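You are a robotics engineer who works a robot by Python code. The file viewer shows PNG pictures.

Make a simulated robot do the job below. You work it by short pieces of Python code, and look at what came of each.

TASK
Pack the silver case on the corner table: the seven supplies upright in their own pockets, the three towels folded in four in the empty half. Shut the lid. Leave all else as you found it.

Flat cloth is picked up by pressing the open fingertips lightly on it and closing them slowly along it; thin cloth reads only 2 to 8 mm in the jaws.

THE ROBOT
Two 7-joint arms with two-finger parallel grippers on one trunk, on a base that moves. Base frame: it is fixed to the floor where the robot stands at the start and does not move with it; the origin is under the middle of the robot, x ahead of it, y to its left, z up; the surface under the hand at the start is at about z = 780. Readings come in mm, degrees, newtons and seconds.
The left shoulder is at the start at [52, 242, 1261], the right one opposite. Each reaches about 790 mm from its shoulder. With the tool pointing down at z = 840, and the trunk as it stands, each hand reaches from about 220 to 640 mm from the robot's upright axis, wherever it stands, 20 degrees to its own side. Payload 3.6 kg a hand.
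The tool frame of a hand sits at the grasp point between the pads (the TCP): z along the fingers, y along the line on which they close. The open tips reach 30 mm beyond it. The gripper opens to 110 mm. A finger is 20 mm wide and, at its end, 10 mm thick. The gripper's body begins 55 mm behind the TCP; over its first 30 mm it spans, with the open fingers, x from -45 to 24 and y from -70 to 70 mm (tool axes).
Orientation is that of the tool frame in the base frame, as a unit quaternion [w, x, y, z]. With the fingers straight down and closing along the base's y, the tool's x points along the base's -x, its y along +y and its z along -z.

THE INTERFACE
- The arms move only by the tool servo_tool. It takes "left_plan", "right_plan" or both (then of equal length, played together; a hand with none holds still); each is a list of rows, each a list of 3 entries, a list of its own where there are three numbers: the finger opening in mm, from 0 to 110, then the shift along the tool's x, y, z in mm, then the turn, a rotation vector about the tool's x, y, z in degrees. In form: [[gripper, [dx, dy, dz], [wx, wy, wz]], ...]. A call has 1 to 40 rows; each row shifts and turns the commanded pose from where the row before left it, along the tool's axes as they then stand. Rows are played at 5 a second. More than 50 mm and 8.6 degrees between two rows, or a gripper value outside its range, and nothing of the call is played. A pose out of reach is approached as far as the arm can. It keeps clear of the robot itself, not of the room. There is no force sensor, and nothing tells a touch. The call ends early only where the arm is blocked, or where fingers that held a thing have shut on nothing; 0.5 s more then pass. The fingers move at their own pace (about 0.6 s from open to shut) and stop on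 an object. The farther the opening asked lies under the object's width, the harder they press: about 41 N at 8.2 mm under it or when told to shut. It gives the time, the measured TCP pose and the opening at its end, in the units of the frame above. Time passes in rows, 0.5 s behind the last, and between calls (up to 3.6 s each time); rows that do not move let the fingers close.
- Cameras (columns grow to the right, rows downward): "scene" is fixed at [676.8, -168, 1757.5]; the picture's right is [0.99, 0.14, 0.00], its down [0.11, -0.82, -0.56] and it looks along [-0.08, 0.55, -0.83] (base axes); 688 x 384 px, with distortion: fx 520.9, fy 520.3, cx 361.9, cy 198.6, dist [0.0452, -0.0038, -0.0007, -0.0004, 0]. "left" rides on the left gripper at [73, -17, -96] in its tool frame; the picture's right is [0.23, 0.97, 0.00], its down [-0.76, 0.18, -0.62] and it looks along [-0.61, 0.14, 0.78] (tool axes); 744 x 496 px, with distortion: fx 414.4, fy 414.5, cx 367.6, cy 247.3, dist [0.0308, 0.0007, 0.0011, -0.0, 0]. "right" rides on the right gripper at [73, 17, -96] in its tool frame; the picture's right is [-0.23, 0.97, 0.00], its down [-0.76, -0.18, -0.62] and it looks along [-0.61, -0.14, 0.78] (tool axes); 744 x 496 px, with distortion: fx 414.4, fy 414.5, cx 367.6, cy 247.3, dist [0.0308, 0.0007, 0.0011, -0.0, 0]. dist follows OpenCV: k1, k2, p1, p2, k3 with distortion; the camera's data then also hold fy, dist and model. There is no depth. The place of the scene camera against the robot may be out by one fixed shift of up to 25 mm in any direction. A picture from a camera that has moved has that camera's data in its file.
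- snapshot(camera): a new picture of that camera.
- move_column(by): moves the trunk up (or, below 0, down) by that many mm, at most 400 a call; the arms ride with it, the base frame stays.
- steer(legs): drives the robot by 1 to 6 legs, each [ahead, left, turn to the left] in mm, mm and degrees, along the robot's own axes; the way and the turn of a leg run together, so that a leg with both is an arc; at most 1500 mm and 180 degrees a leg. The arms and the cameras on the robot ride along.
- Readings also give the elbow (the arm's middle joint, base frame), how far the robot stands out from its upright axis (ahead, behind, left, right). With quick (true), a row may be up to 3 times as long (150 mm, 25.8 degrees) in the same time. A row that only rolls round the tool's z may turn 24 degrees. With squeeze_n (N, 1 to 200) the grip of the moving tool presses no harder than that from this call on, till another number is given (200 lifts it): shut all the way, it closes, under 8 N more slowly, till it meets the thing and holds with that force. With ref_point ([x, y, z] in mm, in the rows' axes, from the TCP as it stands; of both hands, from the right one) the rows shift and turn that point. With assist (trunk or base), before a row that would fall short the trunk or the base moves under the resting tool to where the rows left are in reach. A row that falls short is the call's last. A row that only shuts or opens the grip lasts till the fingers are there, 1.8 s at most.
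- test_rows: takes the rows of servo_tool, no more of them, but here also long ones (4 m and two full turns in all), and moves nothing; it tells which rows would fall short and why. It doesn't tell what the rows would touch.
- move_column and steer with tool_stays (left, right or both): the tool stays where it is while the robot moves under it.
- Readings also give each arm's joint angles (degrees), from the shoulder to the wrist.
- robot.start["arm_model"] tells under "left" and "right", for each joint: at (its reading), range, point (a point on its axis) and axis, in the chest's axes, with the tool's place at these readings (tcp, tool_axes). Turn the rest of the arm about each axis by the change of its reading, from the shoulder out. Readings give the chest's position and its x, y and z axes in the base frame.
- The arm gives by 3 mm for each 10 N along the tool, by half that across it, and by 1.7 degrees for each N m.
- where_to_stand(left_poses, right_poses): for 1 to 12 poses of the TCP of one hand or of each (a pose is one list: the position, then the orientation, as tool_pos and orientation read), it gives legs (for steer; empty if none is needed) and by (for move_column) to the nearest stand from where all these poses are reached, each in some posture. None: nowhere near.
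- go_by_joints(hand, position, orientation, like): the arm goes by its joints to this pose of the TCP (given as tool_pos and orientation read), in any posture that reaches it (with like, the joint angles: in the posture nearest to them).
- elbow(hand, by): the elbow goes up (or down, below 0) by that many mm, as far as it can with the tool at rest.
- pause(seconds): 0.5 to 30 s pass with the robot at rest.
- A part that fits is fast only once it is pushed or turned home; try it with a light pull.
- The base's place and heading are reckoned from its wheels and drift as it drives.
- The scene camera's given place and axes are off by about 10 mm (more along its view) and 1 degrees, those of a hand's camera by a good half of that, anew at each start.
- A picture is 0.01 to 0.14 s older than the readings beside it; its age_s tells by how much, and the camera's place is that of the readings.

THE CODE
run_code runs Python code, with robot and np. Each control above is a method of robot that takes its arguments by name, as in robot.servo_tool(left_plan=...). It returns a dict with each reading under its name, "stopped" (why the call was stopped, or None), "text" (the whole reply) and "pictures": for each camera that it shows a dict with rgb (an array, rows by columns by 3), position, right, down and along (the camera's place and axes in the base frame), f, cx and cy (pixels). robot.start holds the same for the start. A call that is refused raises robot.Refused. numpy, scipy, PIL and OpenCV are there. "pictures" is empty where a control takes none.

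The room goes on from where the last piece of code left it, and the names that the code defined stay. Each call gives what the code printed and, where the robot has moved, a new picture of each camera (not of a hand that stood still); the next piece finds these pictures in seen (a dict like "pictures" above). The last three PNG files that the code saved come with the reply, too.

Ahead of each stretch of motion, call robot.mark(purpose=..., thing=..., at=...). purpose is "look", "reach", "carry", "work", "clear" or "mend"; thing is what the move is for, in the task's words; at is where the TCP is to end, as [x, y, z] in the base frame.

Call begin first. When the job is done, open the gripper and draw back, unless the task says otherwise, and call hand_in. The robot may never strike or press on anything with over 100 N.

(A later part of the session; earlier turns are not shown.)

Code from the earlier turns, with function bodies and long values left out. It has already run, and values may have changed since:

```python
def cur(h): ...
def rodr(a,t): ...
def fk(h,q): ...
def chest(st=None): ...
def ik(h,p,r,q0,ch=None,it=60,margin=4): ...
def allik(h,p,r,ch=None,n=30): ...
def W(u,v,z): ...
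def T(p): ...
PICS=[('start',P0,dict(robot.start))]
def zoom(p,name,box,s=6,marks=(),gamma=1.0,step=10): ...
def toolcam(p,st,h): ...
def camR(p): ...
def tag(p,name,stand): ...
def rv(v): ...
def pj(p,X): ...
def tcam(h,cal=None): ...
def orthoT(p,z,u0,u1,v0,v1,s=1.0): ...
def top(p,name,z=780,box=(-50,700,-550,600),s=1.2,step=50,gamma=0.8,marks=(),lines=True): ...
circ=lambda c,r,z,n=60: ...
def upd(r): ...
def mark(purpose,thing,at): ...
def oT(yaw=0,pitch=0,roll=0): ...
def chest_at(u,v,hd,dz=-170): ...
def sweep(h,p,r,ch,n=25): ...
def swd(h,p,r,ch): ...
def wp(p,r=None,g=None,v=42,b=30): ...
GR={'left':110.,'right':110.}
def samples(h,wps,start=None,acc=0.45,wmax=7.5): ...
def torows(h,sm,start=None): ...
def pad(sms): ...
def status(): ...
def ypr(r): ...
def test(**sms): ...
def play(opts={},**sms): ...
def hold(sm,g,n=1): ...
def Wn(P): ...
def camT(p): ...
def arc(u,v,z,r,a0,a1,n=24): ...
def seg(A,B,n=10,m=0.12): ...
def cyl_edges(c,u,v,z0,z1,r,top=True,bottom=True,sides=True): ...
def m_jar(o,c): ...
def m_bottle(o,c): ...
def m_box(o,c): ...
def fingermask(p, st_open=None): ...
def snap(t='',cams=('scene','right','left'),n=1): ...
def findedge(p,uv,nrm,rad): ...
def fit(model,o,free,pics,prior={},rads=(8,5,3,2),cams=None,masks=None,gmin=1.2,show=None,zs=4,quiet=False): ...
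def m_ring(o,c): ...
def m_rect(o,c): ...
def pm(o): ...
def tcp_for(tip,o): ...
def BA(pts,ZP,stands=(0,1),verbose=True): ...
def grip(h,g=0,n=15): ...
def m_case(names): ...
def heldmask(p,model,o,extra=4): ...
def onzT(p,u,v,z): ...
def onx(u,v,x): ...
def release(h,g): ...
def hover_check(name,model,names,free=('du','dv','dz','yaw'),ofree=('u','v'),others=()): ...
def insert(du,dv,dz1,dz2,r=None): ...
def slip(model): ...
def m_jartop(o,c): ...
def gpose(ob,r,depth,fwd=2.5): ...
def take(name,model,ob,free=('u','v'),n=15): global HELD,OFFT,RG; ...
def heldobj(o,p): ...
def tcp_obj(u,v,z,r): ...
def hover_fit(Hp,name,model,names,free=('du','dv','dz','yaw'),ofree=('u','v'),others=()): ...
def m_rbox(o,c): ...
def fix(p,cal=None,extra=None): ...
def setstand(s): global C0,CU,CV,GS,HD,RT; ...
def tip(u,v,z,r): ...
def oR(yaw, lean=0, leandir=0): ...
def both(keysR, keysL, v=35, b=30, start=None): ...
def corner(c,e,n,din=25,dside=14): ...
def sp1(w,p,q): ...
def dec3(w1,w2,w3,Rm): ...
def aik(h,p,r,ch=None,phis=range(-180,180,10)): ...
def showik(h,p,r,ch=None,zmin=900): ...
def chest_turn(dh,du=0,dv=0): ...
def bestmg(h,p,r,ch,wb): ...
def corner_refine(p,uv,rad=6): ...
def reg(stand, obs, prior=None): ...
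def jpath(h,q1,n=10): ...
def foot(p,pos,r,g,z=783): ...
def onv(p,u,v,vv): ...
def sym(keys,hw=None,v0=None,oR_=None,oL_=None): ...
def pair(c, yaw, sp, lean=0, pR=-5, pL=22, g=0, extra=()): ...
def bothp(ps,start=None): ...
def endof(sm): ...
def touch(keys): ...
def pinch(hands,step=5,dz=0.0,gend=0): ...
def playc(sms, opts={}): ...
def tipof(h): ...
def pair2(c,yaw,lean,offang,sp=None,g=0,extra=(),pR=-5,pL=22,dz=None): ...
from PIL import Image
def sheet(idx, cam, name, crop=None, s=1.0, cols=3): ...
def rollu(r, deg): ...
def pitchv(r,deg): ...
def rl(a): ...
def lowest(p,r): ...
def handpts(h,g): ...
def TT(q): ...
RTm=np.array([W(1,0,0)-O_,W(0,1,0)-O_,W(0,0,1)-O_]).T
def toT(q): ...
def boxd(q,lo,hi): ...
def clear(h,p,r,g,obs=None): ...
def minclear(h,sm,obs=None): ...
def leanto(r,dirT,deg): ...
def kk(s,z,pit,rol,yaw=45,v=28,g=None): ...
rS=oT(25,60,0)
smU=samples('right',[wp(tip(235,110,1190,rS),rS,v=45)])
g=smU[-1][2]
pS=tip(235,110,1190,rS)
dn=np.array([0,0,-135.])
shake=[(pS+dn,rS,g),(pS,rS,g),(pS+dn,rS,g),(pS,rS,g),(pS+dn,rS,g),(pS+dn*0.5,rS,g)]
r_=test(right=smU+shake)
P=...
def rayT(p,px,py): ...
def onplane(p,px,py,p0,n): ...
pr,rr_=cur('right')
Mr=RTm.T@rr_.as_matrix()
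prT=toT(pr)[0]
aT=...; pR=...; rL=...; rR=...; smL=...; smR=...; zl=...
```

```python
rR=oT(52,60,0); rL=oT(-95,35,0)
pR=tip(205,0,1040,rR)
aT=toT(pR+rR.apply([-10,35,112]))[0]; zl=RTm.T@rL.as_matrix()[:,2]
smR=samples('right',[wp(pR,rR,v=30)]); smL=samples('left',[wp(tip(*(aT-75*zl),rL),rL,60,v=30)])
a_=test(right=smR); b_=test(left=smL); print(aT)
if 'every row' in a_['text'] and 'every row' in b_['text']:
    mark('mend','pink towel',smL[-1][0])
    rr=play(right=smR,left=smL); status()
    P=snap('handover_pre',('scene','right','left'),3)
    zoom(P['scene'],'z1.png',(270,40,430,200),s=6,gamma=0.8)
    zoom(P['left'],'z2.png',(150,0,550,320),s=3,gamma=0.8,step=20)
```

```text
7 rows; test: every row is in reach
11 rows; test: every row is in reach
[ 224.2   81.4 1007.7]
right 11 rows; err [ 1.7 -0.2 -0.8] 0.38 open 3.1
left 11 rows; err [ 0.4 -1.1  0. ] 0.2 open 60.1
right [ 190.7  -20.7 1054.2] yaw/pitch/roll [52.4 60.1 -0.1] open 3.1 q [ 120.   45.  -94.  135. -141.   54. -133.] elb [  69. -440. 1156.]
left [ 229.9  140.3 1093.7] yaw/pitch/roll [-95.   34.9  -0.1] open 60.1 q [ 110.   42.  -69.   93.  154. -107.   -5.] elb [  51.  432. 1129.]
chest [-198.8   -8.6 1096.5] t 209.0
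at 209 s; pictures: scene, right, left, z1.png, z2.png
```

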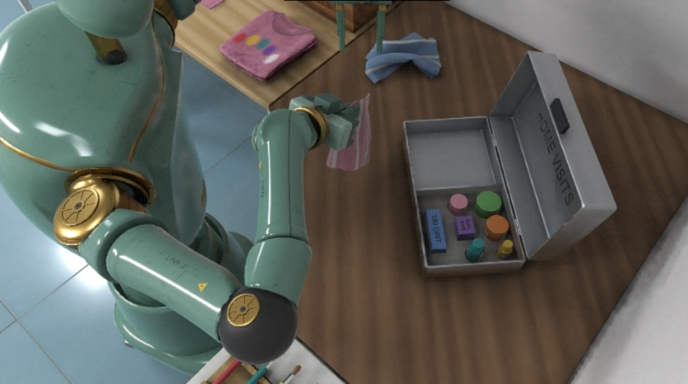

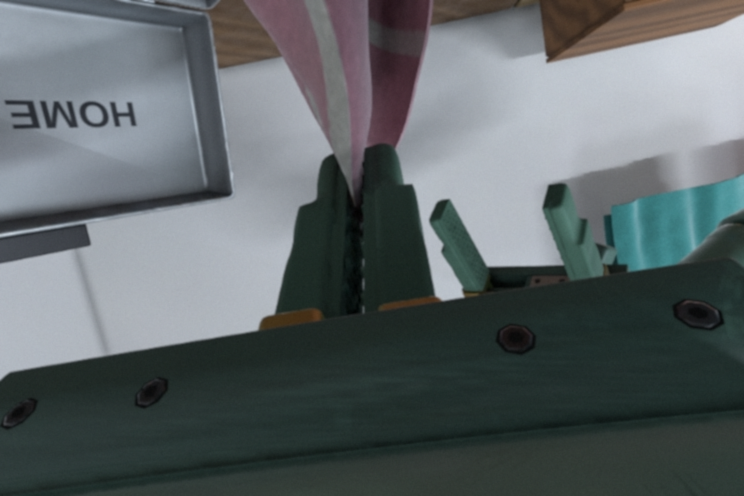

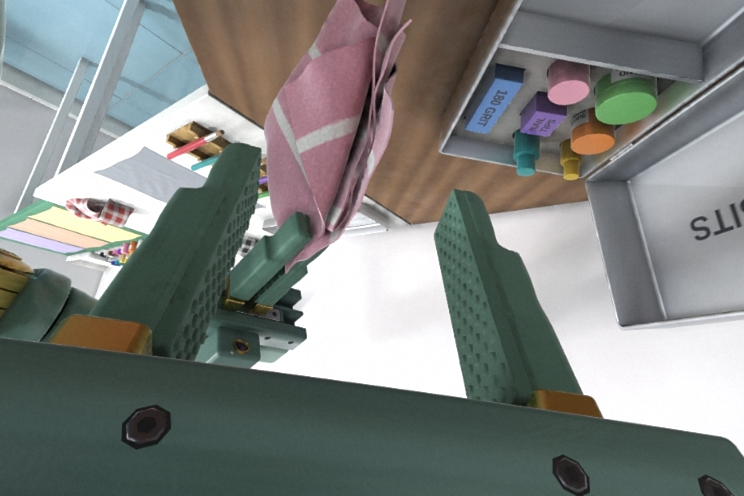

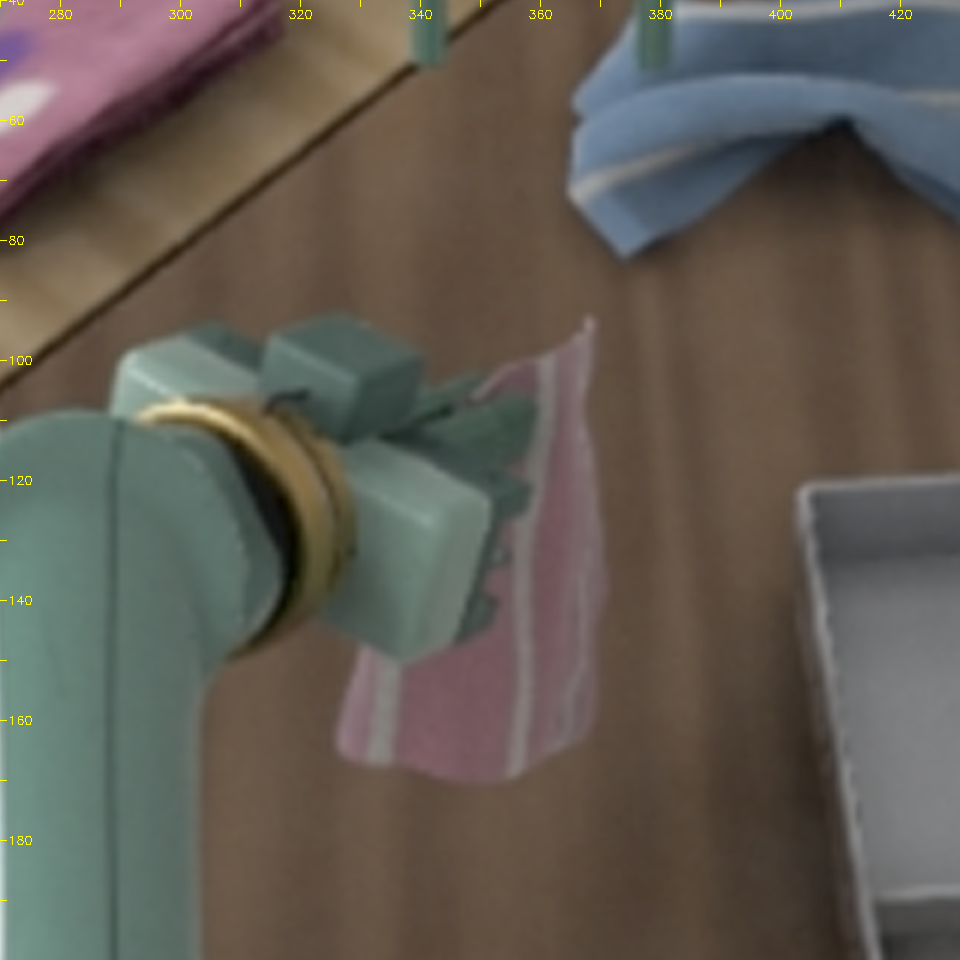

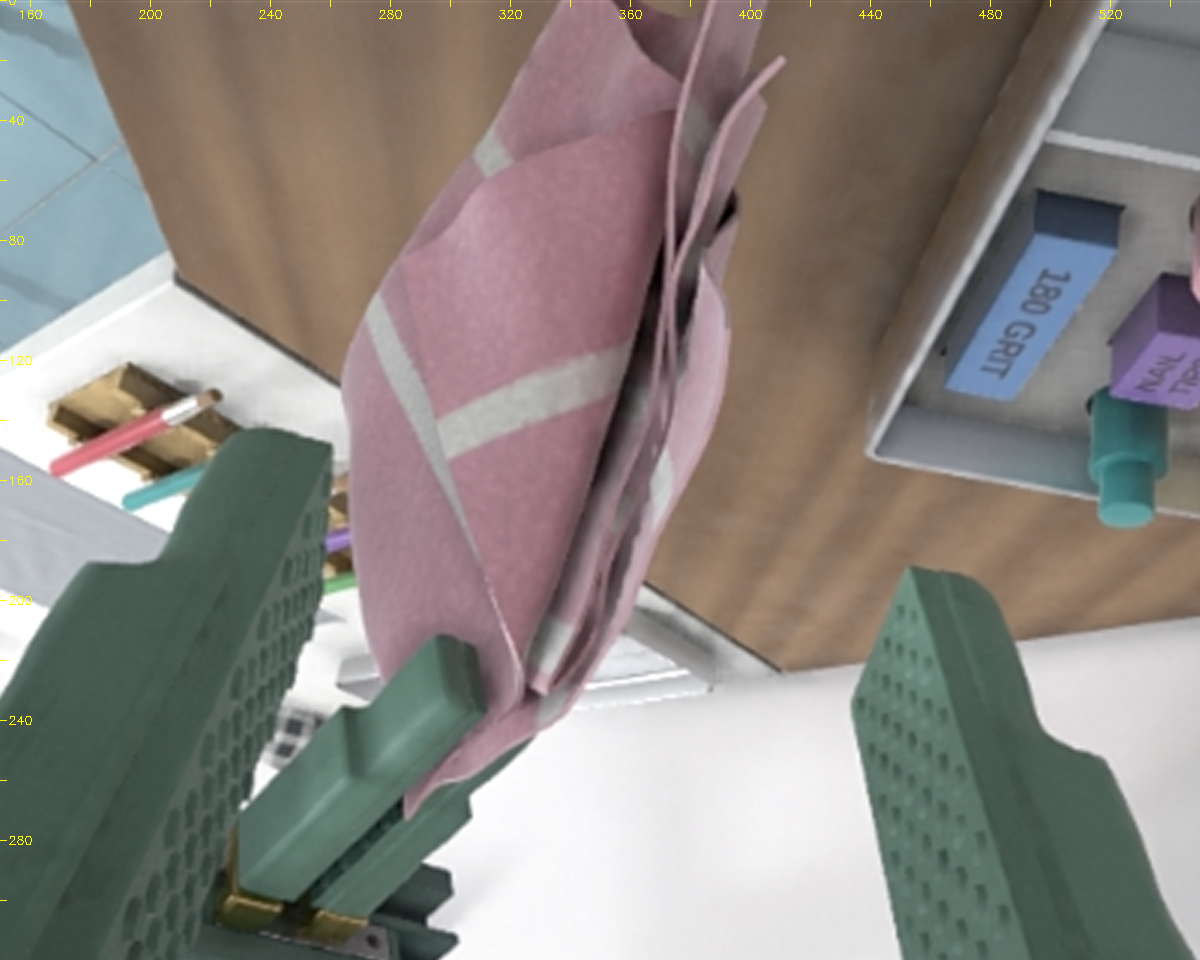

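```python
def tri2(obs):
    A=np.zeros((3,3));b=np.zeros(3);R_=[]
    for p,px,py in obs:
        a,d=rayT(p,px,py); M=np.eye(3)-np.outer(d,d); A+=M;b+=M@a;R_.append((a,M))
    x=np.linalg.solve(A,b); return x,[round(float(np.linalg.norm(M@(x-a))),1) for a,M in R_]
for lp in [(411,20),(404,34),(386,0),(384,88),(376,37)]:
    x,e=tri2([(P['left'],*lp),(P['scene'],368,93)]); print(lp,np.round(x),e)
zoom(P['left'],'z2.png',(300,0,440,260),s=5,gamma=0.9,step=20)
zoom(P['right'],'z1.png',(520,0,744,280),s=4,gamma=0.8,step=20)
```

```text
(411, 20) [239. 104. 973.] [1.1, 1.1]
(404, 34) [238. 100. 978.] [0.4, 0.4]
(386, 0) [233. 108. 970.] [5.2, 5.2]
(384, 88) [234.  84. 995.] [1.2, 1.2]
(376, 37) [231.  98. 980.] [5.6, 5.6]
at 209 s; pictures: z2.png, z1.png
```

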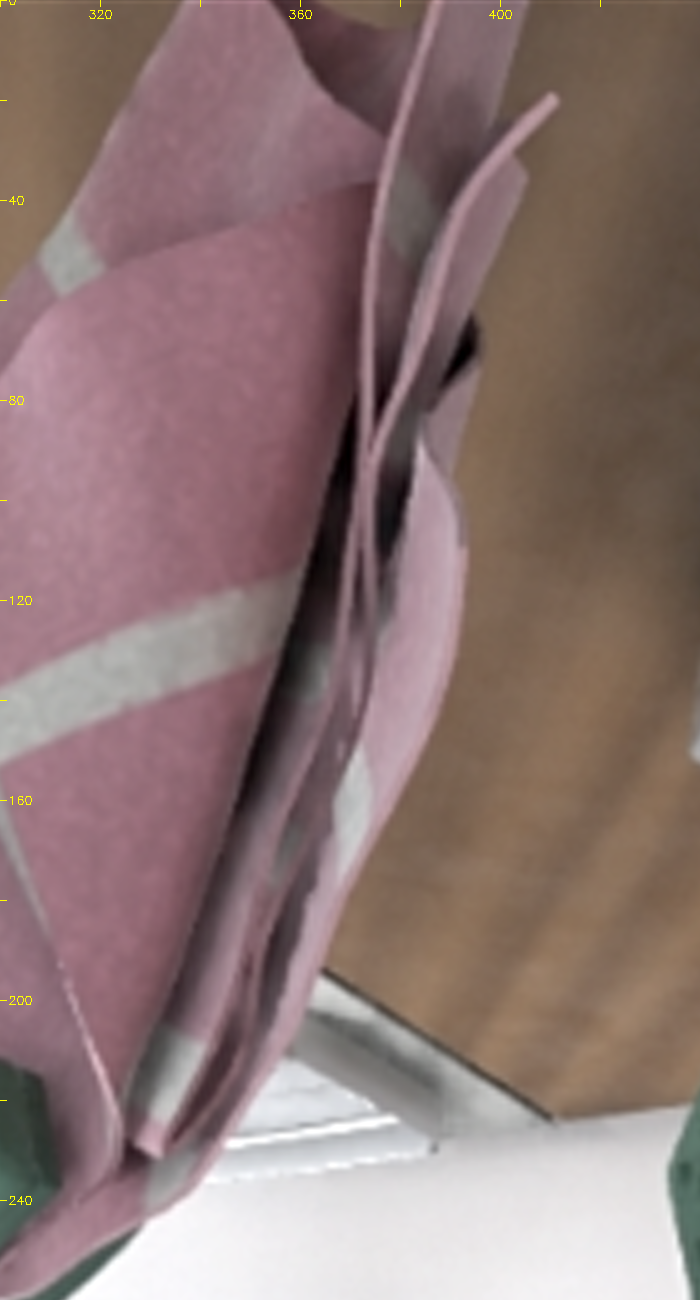

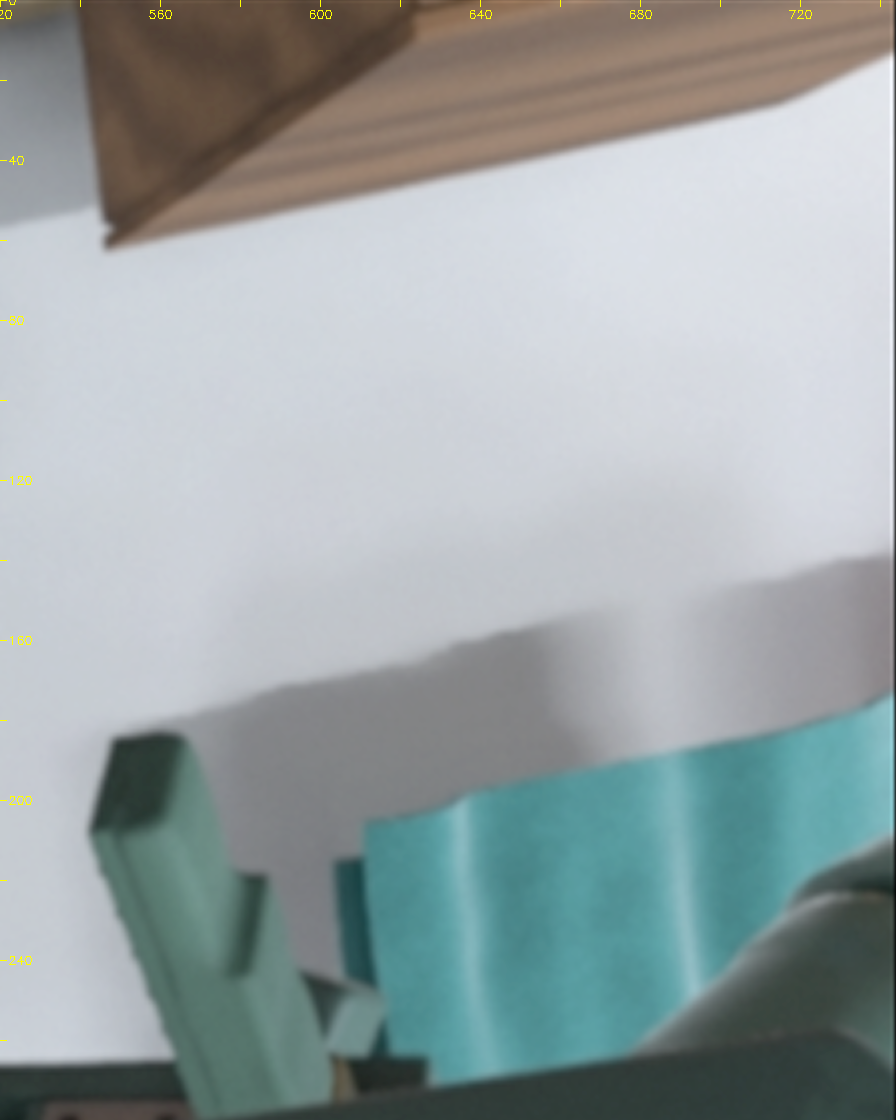

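```python
print(tri2([(P['left'],411,20),(P['scene'],371,137)]))
a=np.array([234,84,995.]); rL=oT(-97,35,0); zl=RTm.T@rL.as_matrix()[:,2]
tg=a+12*np.array([-.2,-.85,.46])+15*zl; print(tg)
smL=samples('left',[wp(tip(*(tg-30*zl),rL),rL,32,v=25),wp(tip(*tg,rL),rL,30,v=15)])
b_=test(left=smL)
if 'every row' in b_['text']:
    mark('reach','pink towel',smL[-1][0])
    rr=play(left=smL); status()
    P=snap('handover_at',('scene','right','left'),3)
    zoom(P['scene'],'z1.png',(310,50,410,150),s=9,gamma=0.8)
    zoom(P['left'],'z2.png',(220,0,500,300),s=4,gamma=0.9,step=20)
    zoom(P['right'],'z3.png',(260,0,620,300),s=3,gamma=0.8,step=20)
```

```text
(array([242.8,  42.2, 907.2]), [2.6, 2.6])
[230.6  65.3 988.2]
6 rows; test: every row is in reach
left 6 rows; err [-0.3 -0.1 -0.8] 0.28 open 28.9
right [ 190.6  -20.8 1054.3] yaw/pitch/roll [52.3 60.1 -0. ] open 3.1 q [ 120.   45.  -94.  135. -141.   54. -133.] elb [  69. -440. 1156.]
left [ 232.3   82.3 1012. ] yaw/pitch/roll [-96.8  35.2   0.1] open 28.9 q [101.  37. -71.  97. 139. -94. -10.] elb [  72.  409. 1085.]
chest [-198.5   -8.9 1096. ] t 211.0
at 211 s; pictures: scene, left, z1.png, z2.png, z3.png
```

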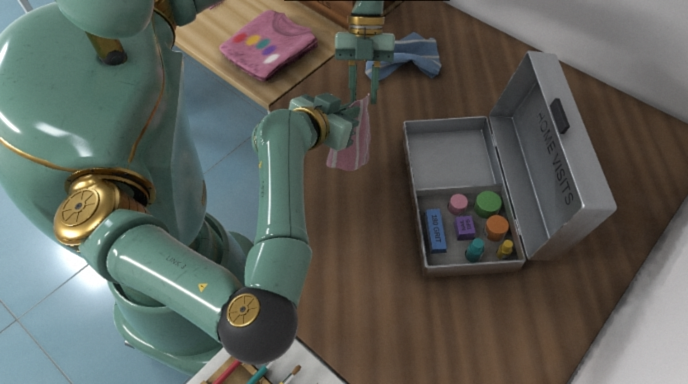

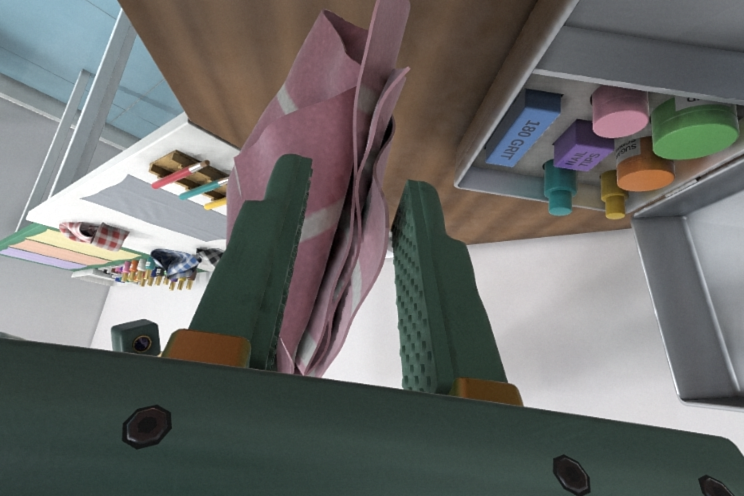

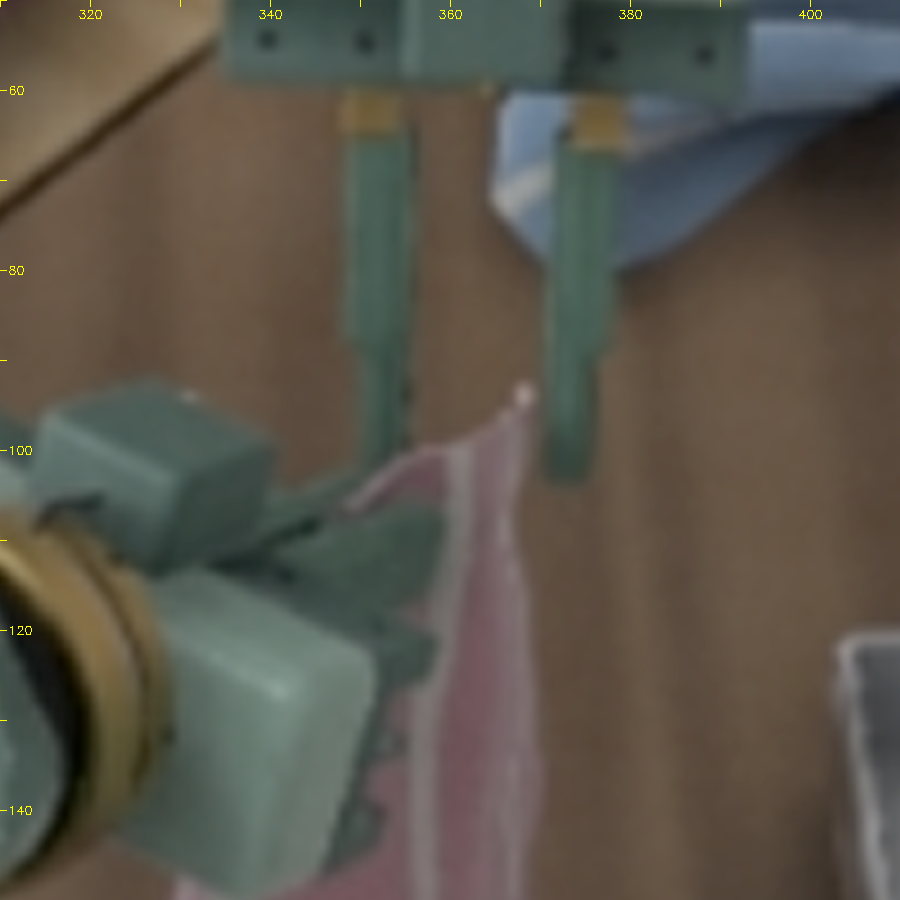

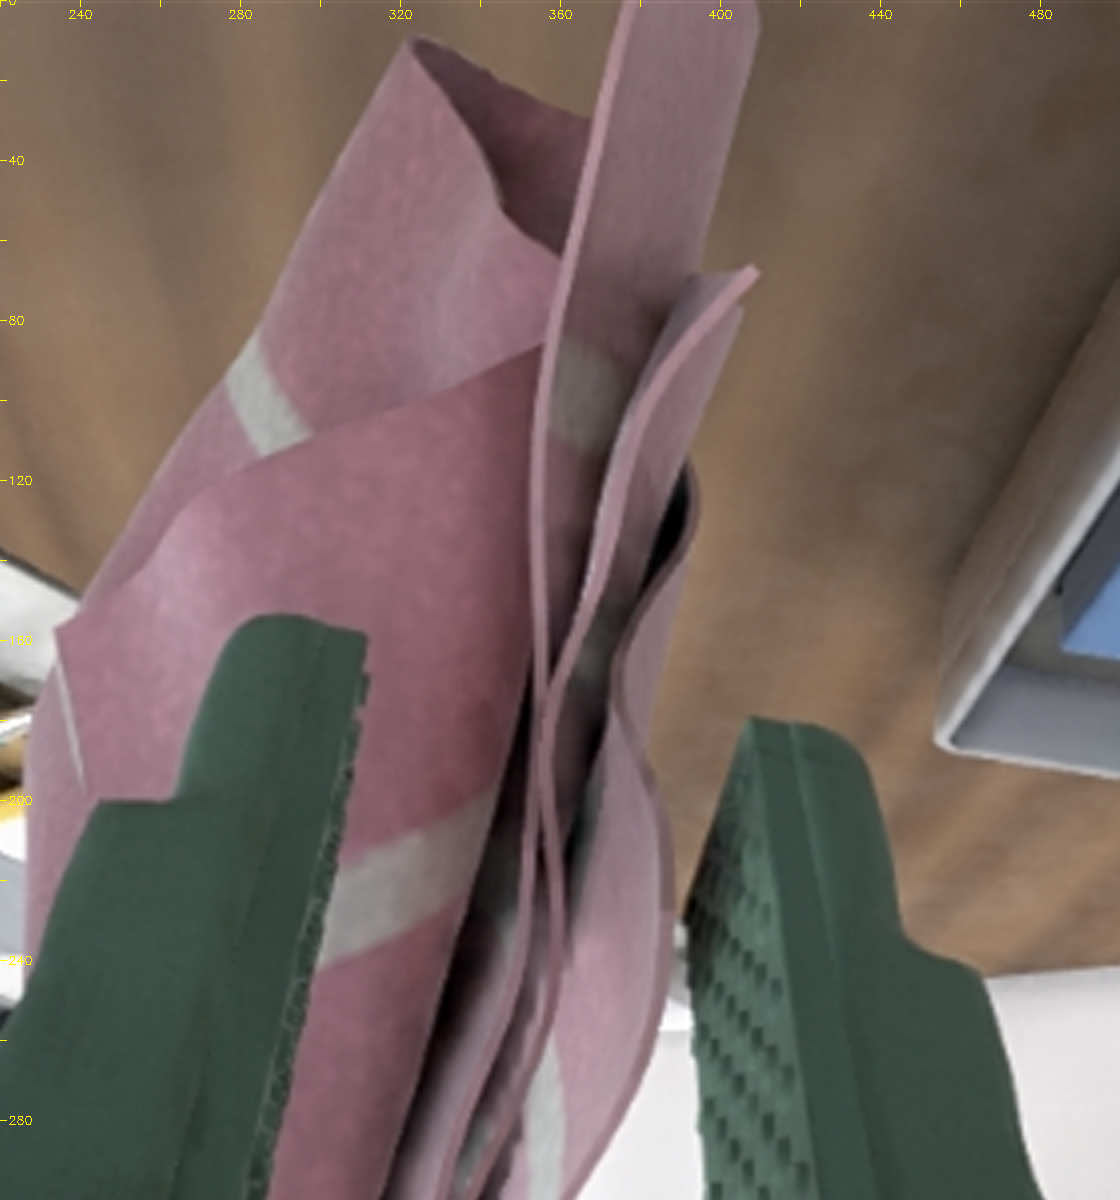

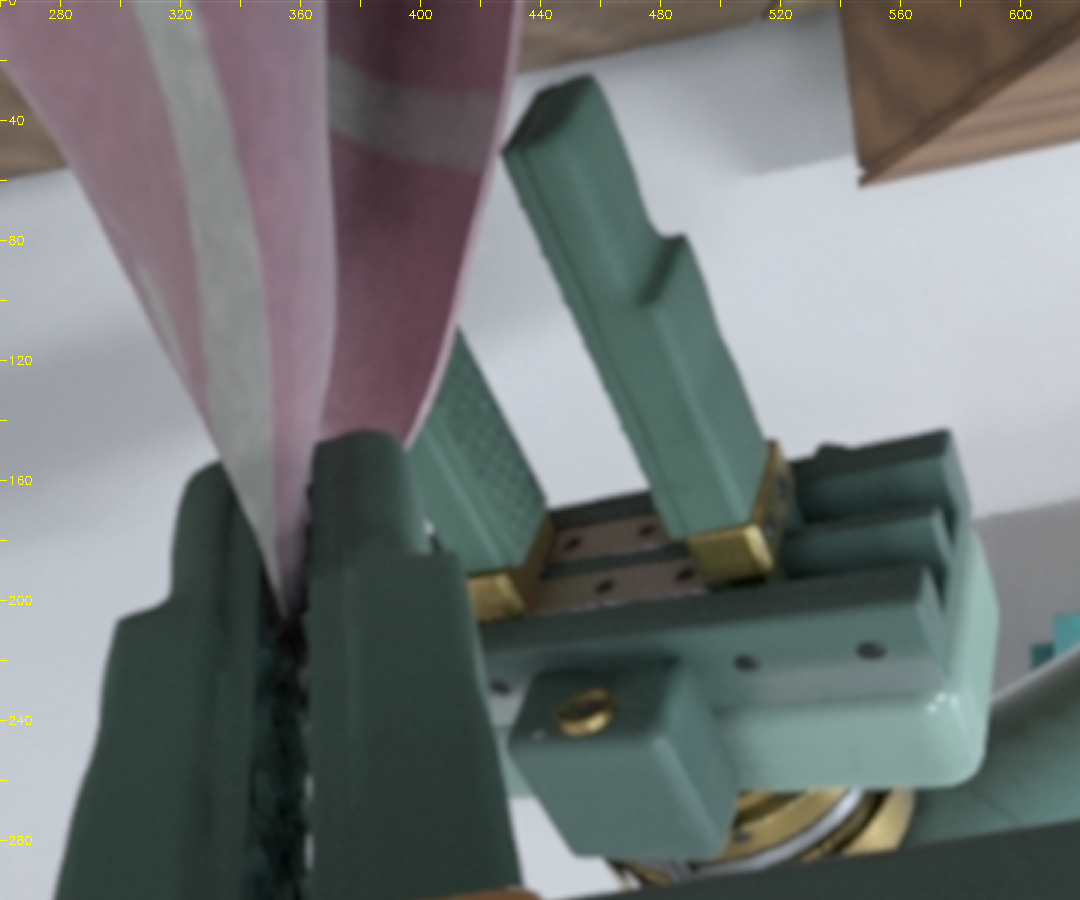

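```python
P0=PICS[-2][1] if 'scene' in PICS[-2][1] else PICS[-2][2]; print(PICS[-2][0])
pl,rl_=cur('left'); Ml=RTm.T@rl_.as_matrix(); plT=toT(pl)[0]
def tl(x): return np.round(Ml.T@(x-plT))
print('proj a',pj(P['left'],W(234,84,995)), tl(np.array([234,84,995.])))
for nm,p0,p1 in [('inner',(411,20),(409,68)),('dogear',(284,88),(234,157)),('a?',(384,88),(375,172)),('a??',(384,88),(387,215)),('a3',(393,110),(387,232)),('stripe',(371,160),(358,275)),('in stripe',(378,40),(359,95)),('cross',(374,95),(357,175))]:
    x,e=tri2([(P0['left'],*p0),(P['left'],*p1)]); print(nm,np.round(x),e,'tool',tl(x))
for p1 in [(375,172),(387,215),(387,232),(393,130)]:
    x,e=tri2([(P['scene'],368,93),(P['left'],*p1)]); print(p1,np.round(x),e,'tool',tl(x))
```

```text
handover_pre
proj a [[383.3 188. ]] [11.  1. 13.]
inner [241.  82. 949.] [0.6, 0.6] tool [36.  9. 51.]
dogear [174.  25. 961.] [0.0, 0.0] tool [-23. -51.  79.]
a? [235.  62. 977.] [0.4, 0.4] tool [ 4.  5. 40.]
a?? [ 236.  102. 1009.] [3.0, 3.0] tool [18.  1. -9.]
a3 [ 240.   85. 1006.] [0.6, 0.6] tool [6. 7. 3.]
stripe [ 234.   40. 1009.] [0.4, 0.4] tool [-32.   7.  27.]
in stripe [226.  68. 952.] [0.7, 0.7] tool [22. -4. 57.]
cross [229.  50. 973.] [0.4, 0.4] tool [-4.  1. 50.]
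(375, 172) [235.  88. 991.] [0.7, 0.7] tool [17.  2. 14.]
(387, 215) [238.  80. 999.] [2.3, 2.3] tool [ 6.  6. 12.]
(387, 232) [ 238.   76. 1003.] [2.9, 2.9] tool [ 1.  6. 10.]
(393, 130) [237.  96. 982.] [0.4, 0.4] tool [29.  3. 16.]
at 211 s; pictures: none, as the robot has not moved
```

```python
p2=pl+rl_.apply([1,3,7])
mark('reach','pink towel',p2)
smL=[(p2,rl_,22.),(p2,rl_,12.),(p2,rl_,0.),(p2,rl_,0.)]
rr=play(left=smL); GR['left']=0; status()
P=snap('handover_grip',('scene','right','left'),2)
zoom(P['left'],'z2.png',(220,0,500,300),s=4,gamma=0.9,step=20)
print(GR)
```

```text
left 4 rows; err [0.8 0.4 0.1] 0.0 open 2.0
right [ 190.6  -20.7 1054.2] yaw/pitch/roll [52.3 60.1 -0. ] open 3.1 q [ 120.   45.  -94.  135. -141.   54. -133.] elb [  69. -440. 1156.]
left [ 235.7   79.2 1005.8] yaw/pitch/roll [-96.8  35.2   0.1] open 2.0 q [100.  36. -72.  96. 138. -94. -10.] elb [  74.  405. 1082.]
chest [-198.4   -8.8 1096. ] t 212.4
{'left': 0, 'right': 0.0}
at 213 s; pictures: scene, left, z2.png
```

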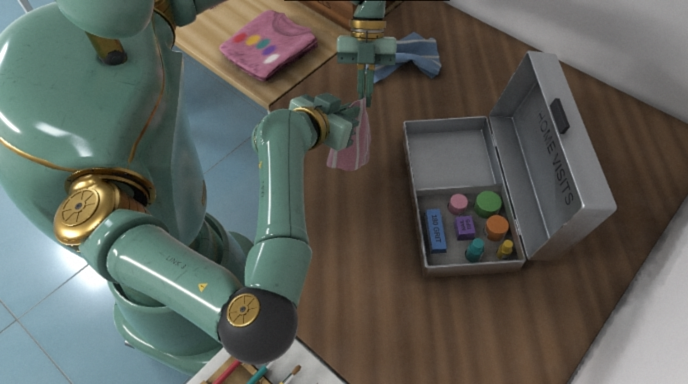

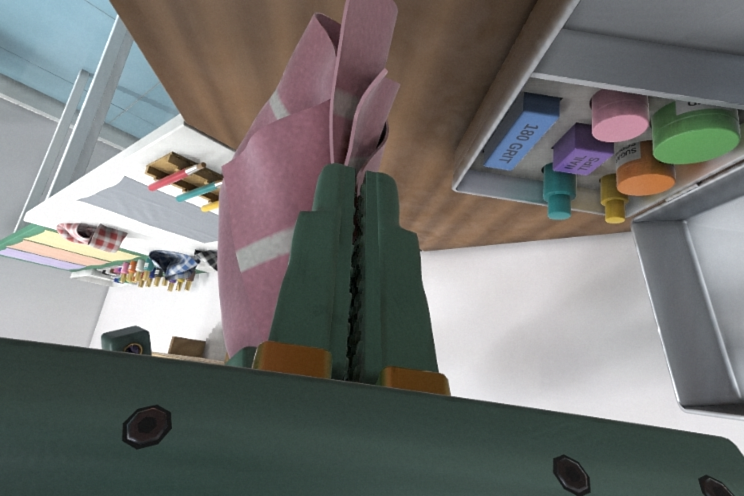

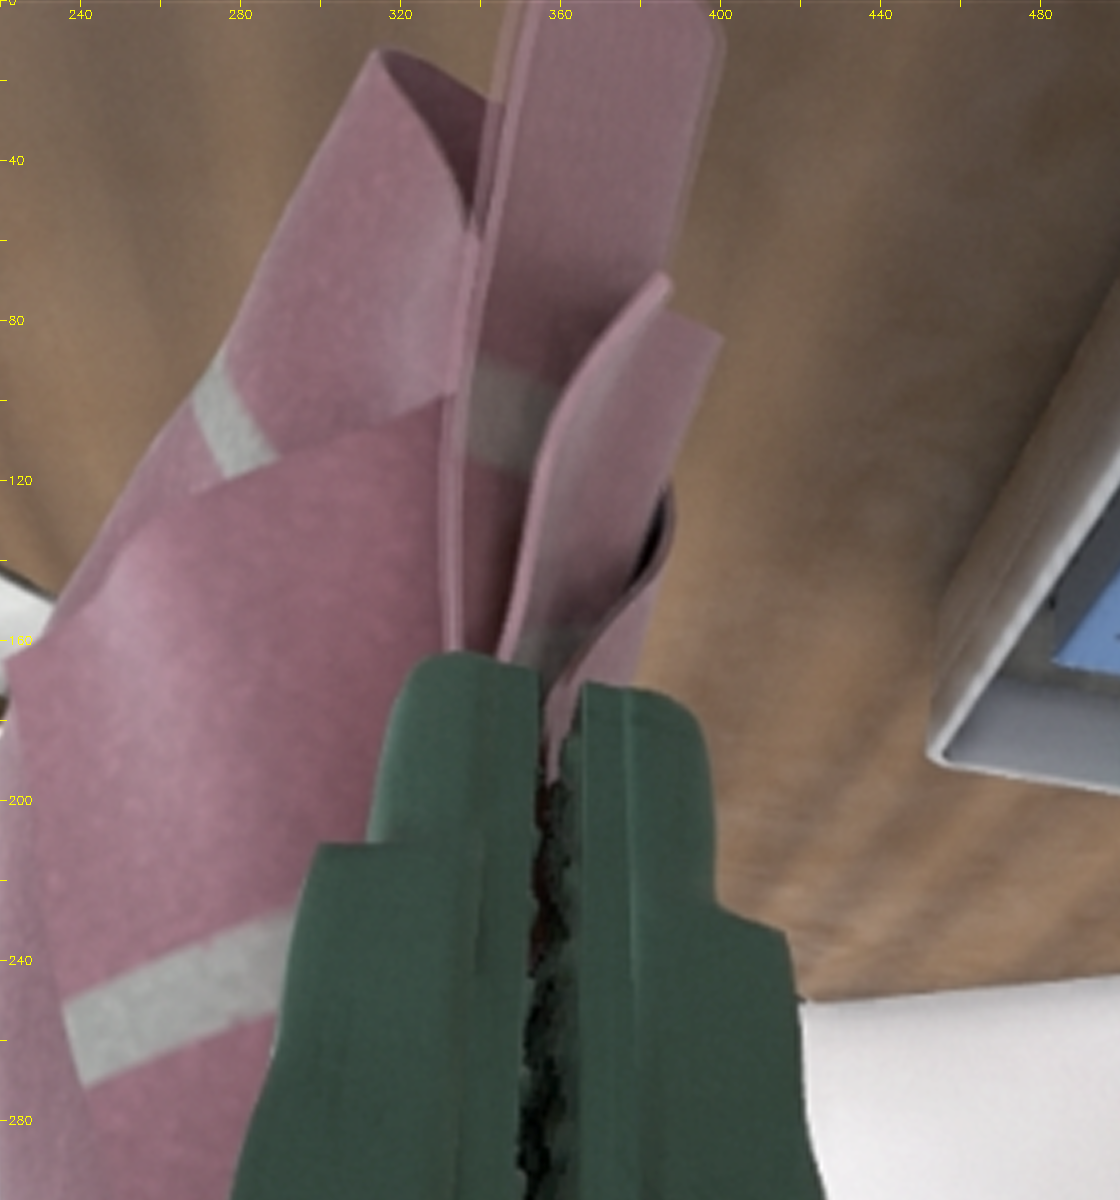

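```python
pr,rr_=cur('right'); pl,rl_=cur('left')
rR=oT(35,55,0); rL=oT(-90,-20,0)
smR=[(pr,rr_,20.),(pr,rr_,40.)]+samples('right',[wp(pr+rr_.apply([0,0,-55]),rr_,45,v=35),wp(tip(130,-150,1060,rR),rR,45,v=35)],start=(pr,rr_,40.))
smL=[(pl,rl_,0.)]*3+samples('left',[wp(tip(225,140,1080,oT(-95,15,0)),oT(-95,15,0),0,v=35),wp(tip(205,130,1190,rL),rL,0,v=35)])
a_=test(right=smR); b_=test(left=smL)
if 'every row' in a_['text'] and 'every row' in b_['text']:
    mark('mend','pink towel',smL[-1][0])
    rr=play(right=smR,left=smL); GR['right']=45; status()
    P=snap('corner_hang',('scene','right','left'),2)
    zoom(P['scene'],'z1.png',(260,0,460,200),s=5,gamma=0.8)
```

```text
9 rows; test: right hand would fall short: row 6, 7, 8, 9 (row 6: joint 4 at its end (1 is at the shoulder); short by 32.0 mm and 5.0 degrees; the last pose is in reach with the trunk moved by -150.0 mm; with assist the robot looks for a place from which the rows are in reach)
14 rows; test: left hand would fall short: row 10, 11, 12, 13, 14 (row 10: joint 5 at its end (1 is at the shoulder); short by 23.0 mm and 7.0 degrees; another posture of the arm reaches the last pose; with assist the robot looks for a place from which the rows are in reach)
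at 214 s; pictures: scene
```

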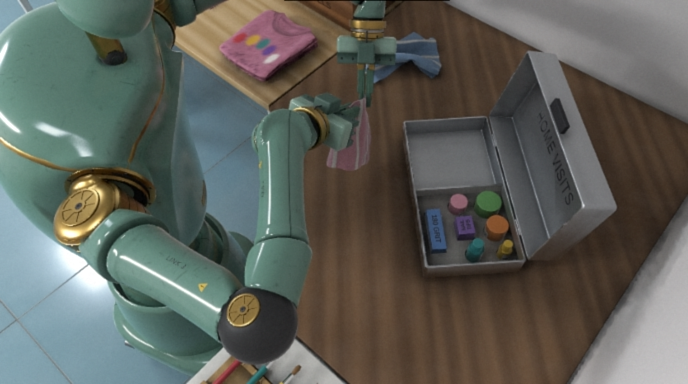

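```python
for (u,v,z),(y,p_,ro) in [((230,130,1180),(-90,-20,0)),((260,150,1180),(-90,-20,0)),((260,150,1170),(-60,-15,0)),((280,130,1180),(-90,-25,0)),((250,200,1180),(-90,-25,0))]:
    rL=oT(y,p_,ro)
    smL=samples('left',[wp(tip(u,v,z,rL),rL,0,v=35)]); print((u,v,z),(y,p_,ro),end=' '); test(left=smL)
rL=oT(-90,-20,0); showik('left',tip(230,130,1180,rL),rL)
for (u,v,z),(y,p_,ro) in [((200,-150,1020),(45,45,0)),((220,-170,1000),(55,45,0)),((220,-150,1020),(20,30,0))]:
    rR=oT(y,p_,ro)
    smR=samples('right',[wp(pr+rr_.apply([-10,0,-50]),rr_,45,v=35),wp(tip(u,v,z,rR),rR,45,v=35)]); print((u,v,z),(y,p_,ro),end=' '); test(right=smR)
```

```text
(230, 130, 1180) (-90, -20, 0) 10 rows; test: left hand would fall short: row 7, 8, 9, 10 (row 7: joint 5 at its end (1 is at the shoulder); short by 25.0 mm and 7.0 degrees; another posture of the arm reaches the last pose; with assist the robot looks for a place from which the rows are in reach)
(260, 150, 1180) (-90, -20, 0) 10 rows; test: left hand would fall short: row 7, 8, 9, 10 (row 7: joint 5 at its end (1 is at the shoulder); short by 28.0 mm and 7.0 degrees; another posture of the arm reaches the last pose; with assist the robot looks for a place from which the rows are in reach)
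(260, 150, 1170) (-60, -15, 0) 11 rows; test: left hand would fall short: row 7, 8, 9, 10, 11 (row 7: joint 5 at its end (1 is at the shoulder); short by 10.0 mm and 3.0 degrees; another posture of the arm reaches the last pose; with assist the robot looks for a place from which the rows are in reach)
(280, 130, 1180) (-90, -25, 0) 11 rows; test: left hand would fall short: row 7, 8, 9, 10, 11 (row 7: joint 5 at its end (1 is at the shoulder); short by 12.0 mm and 3.0 degrees; another posture of the arm reaches the last pose; with assist the robot looks for a place from which the rows are in reach)
(250, 200, 1180) (-90, -25, 0) 11 rows; test: left hand would fall short: row 7, 8, 9, 10 (row 7: joint 5 at its end (1 is at the shoulder); short by 16.0 mm and 4.0 degrees; another posture of the arm reaches the last pose; with assist the robot looks for a place from which the rows are in reach)
left [ 230.  120. 1208.] d 542
   J2<90 J6+ phi 20 50 best 40 [ 157.    4. -123.   63. -103.  141.   75.] 13 elbow [  14.  239. 1331.]
(200, -150, 1020) (45, 45, 0) 7 rows; test: every row is in reach
(220, -170, 1000) (55, 45, 0) 8 rows; test: right hand would fall short: row 6, 7, 8 (row 6: joint 7 at its end (1 is at the shoulder); short by 6.0 mm and 1.0 degrees; another posture of the arm reaches the last pose; with assist the robot looks for a place from which the rows are in reach)
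(220, -150, 1020) (20, 30, 0) 10 rows; test: every row is in reach
at 214 s; pictures: scene
```

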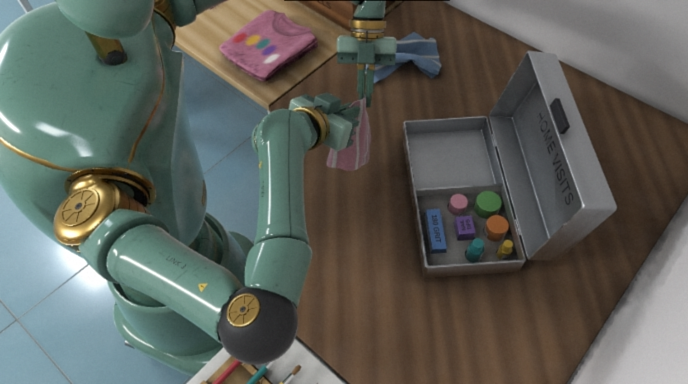

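```python
for (u,v,z),(y,p_,ro) in [((250,150,1100),(-90,-15,0)),((270,150,1120),(-90,-15,0)),((250,150,1130),(-60,-15,0)),((250,150,1150),(-90,-15,20)),((250,150,1150),(-90,-15,-20)),((250,150,1150),(-90,10,-25)),((250,150,1150),(-90,10,25))]:
    rL=oT(y,p_,ro)
    smL=samples('left',[wp(tip(u,v,z,rL),rL,0,v=35)]); print((u,v,z),(y,p_,ro),np.round(RTm.T@rL.as_matrix()[:,2],2),end=' '); test(left=smL)
```

```text
(250, 150, 1100) (-90, -15, 0) [ 0.   0.3 -1. ] 9 rows; test: left hand would fall short: row 8 (row 8: joint 5 at its end (1 is at the shoulder); short by 6.0 mm and 3.0 degrees; another posture of the arm reaches the last pose; with assist the robot looks for a place from which the rows are in reach)
(270, 150, 1120) (-90, -15, 0) [ 0.   0.3 -1. ] 9 rows; test: left hand would fall short: row 7, 8, 9 (row 7: joint 5 at its end (1 is at the shoulder); short by 4.0 mm and 1.0 degrees; another posture of the arm reaches the last pose; with assist the robot looks for a place from which the rows are in reach)
(250, 150, 1130) (-60, -15, 0) [-0.1  0.2 -1. ] 11 rows; test: left hand would fall short: row 8, 9, 10, 11 (row 8: joint 5 at its end (1 is at the shoulder); short by 14.0 mm and 5.0 degrees; another posture of the arm reaches the last pose; with assist the robot looks for a place from which the rows are in reach)
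(250, 150, 1150) (-90, -15, 20) [ 0.3  0.3 -0.9] 10 rows; test: every row is in reach
(250, 150, 1150) (-90, -15, -20) [-0.3  0.3 -0.9] 10 rows; test: left hand would fall short: row 5, 6, 7, 8, 9, 10 (row 5: joint 5 at its end (1 is at the shoulder); short by 10.0 mm and 3.0 degrees; the last pose is in reach with the trunk moved by 50.0 mm; with assist the robot looks for a place from which the rows are in reach)
(250, 150, 1150) (-90, 10, -25) [-0.4 -0.2 -0.9] 8 rows; test: left hand would fall short: row 4, 5, 6, 7, 8 (row 4: joint 5 at its end (1 is at the shoulder); short by 8.0 mm and 2.0 degrees; the last pose is in reach with the trunk moved by 50.0 mm; with assist the robot looks for a place from which the rows are in reach)
(250, 150, 1150) (-90, 10, 25) [ 0.4 -0.2 -0.9] 8 rows; test: every row is in reach
at 214 s; pictures: scene
```

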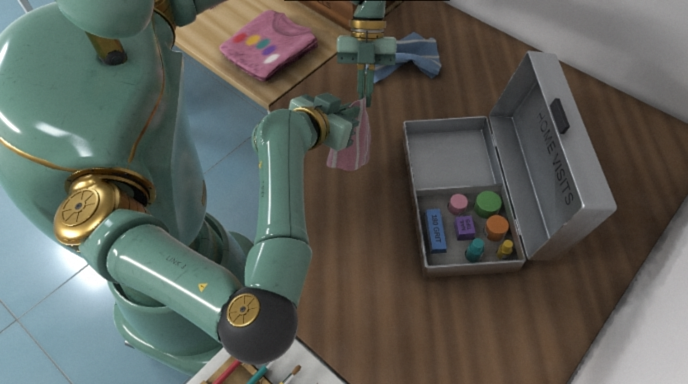

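```python
pr,rr_=cur('right'); pl,rl_=cur('left')
rR=oT(42,45,0); rL=oT(-90,-15,30)
smR=[(pr,rr_,20.),(pr,rr_,40.)]+samples('right',[wp(pr+rr_.apply([-10,0,-50]),rr_,45,v=35),wp(tip(200,-150,1020,rR),rR,45,v=35)],start=(pr,rr_,40.))
smL=[(pl,rl_,0.)]*3+samples('left',[wp(tip(235,140,1172,rL),rL,0,v=35)])
a_=test(right=smR); b_=test(left=smL)
if 'every row' in a_['text'] and 'every row' in b_['text']:
    mark('mend','pink towel',smL[-1][0])
    rr=play(right=smR,left=smL); GR['right']=45; status()
    P=snap('corner_hang',('scene','right','left'),2)
    zoom(P['scene'],'z1.png',(260,0,460,200),s=5,gamma=0.8)
```

```text
9 rows; test: every row is in reach
14 rows; test: every row is in reach
right 14 rows; err [-0.   0.   0.2] 0.18 open 46.0
left 14 rows; err [-1.1 -0.6  0.7] 0.43 open 2.0
right [ 184.2 -164.2 1041.4] yaw/pitch/roll [41.8 45.   0.1] open 46.0 q [ 129.   67.  -97.  138. -116.   66. -159.] elb [ -26. -521. 1150.]
left [ 219.4  131.6 1197.8] yaw/pitch/roll [-90.5 -15.4  30. ] open 2.0 q [ 148.   25.  -95.   98.  145. -129.   26.] elb [  21.  345. 1297.]
chest [-198.6   -8.9 1096. ] t 217.4
at 218 s; pictures: scene, right, left, z1.png
```

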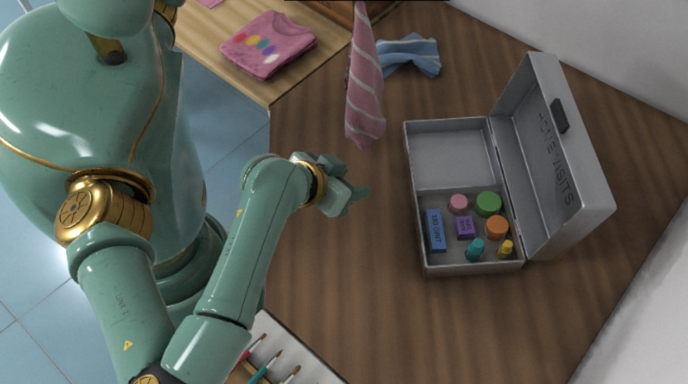

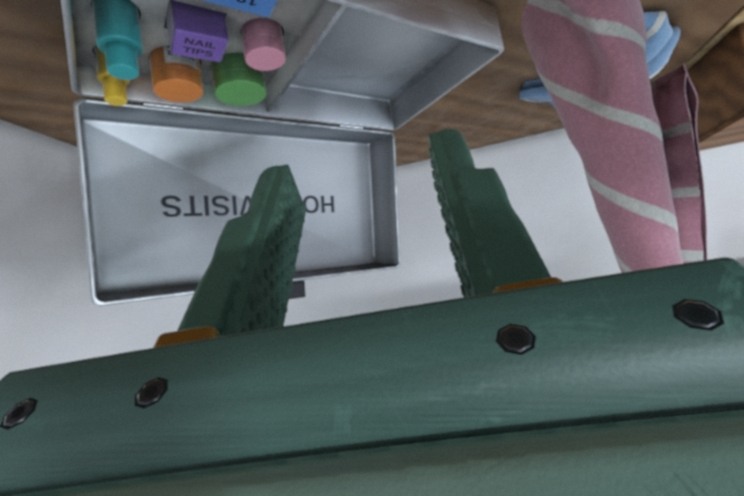

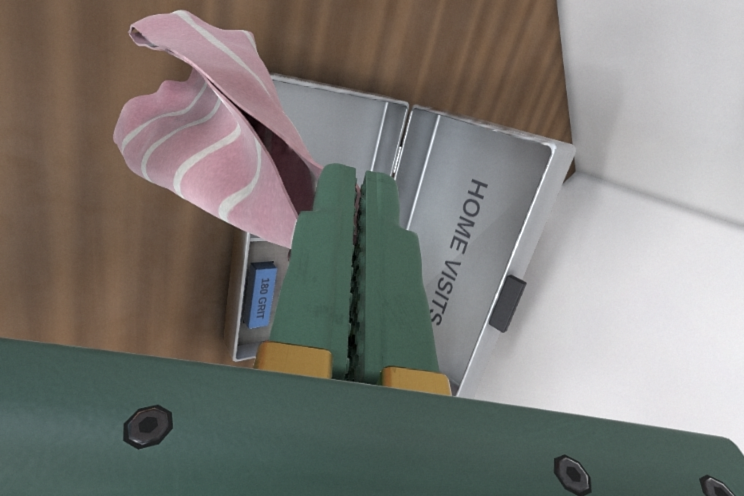

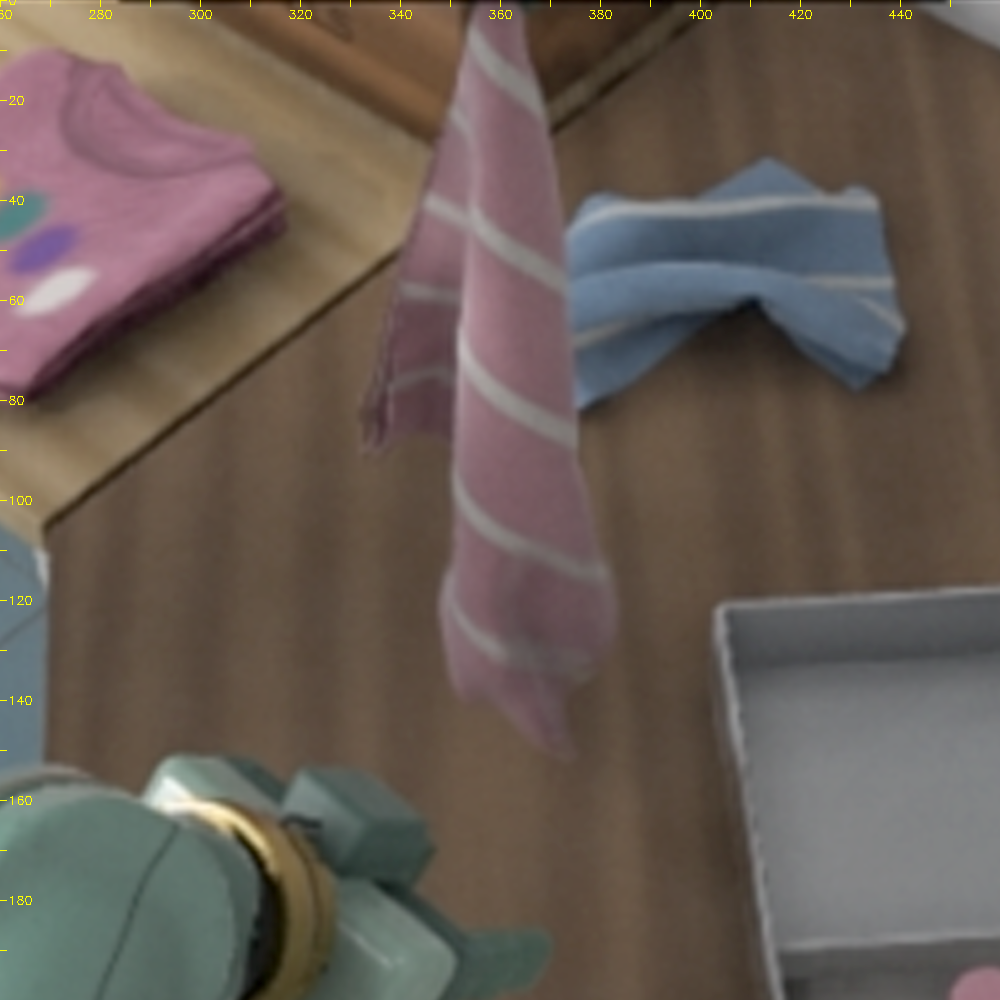

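```python
P=snap('corner_hang',('scene','right','left'),5)
zoom(P['left'],'z2.png',(90,0,380,270),s=4,gamma=0.9,step=20)
zoom(P['right'],'z3.png',(500,0,744,280),s=4,gamma=0.8,step=20)
zoom(P['scene'],'z1.png',(320,0,400,160),s=7,gamma=0.7)
```

```text
at 223 s; pictures: z2.png, z3.png, z1.png
```

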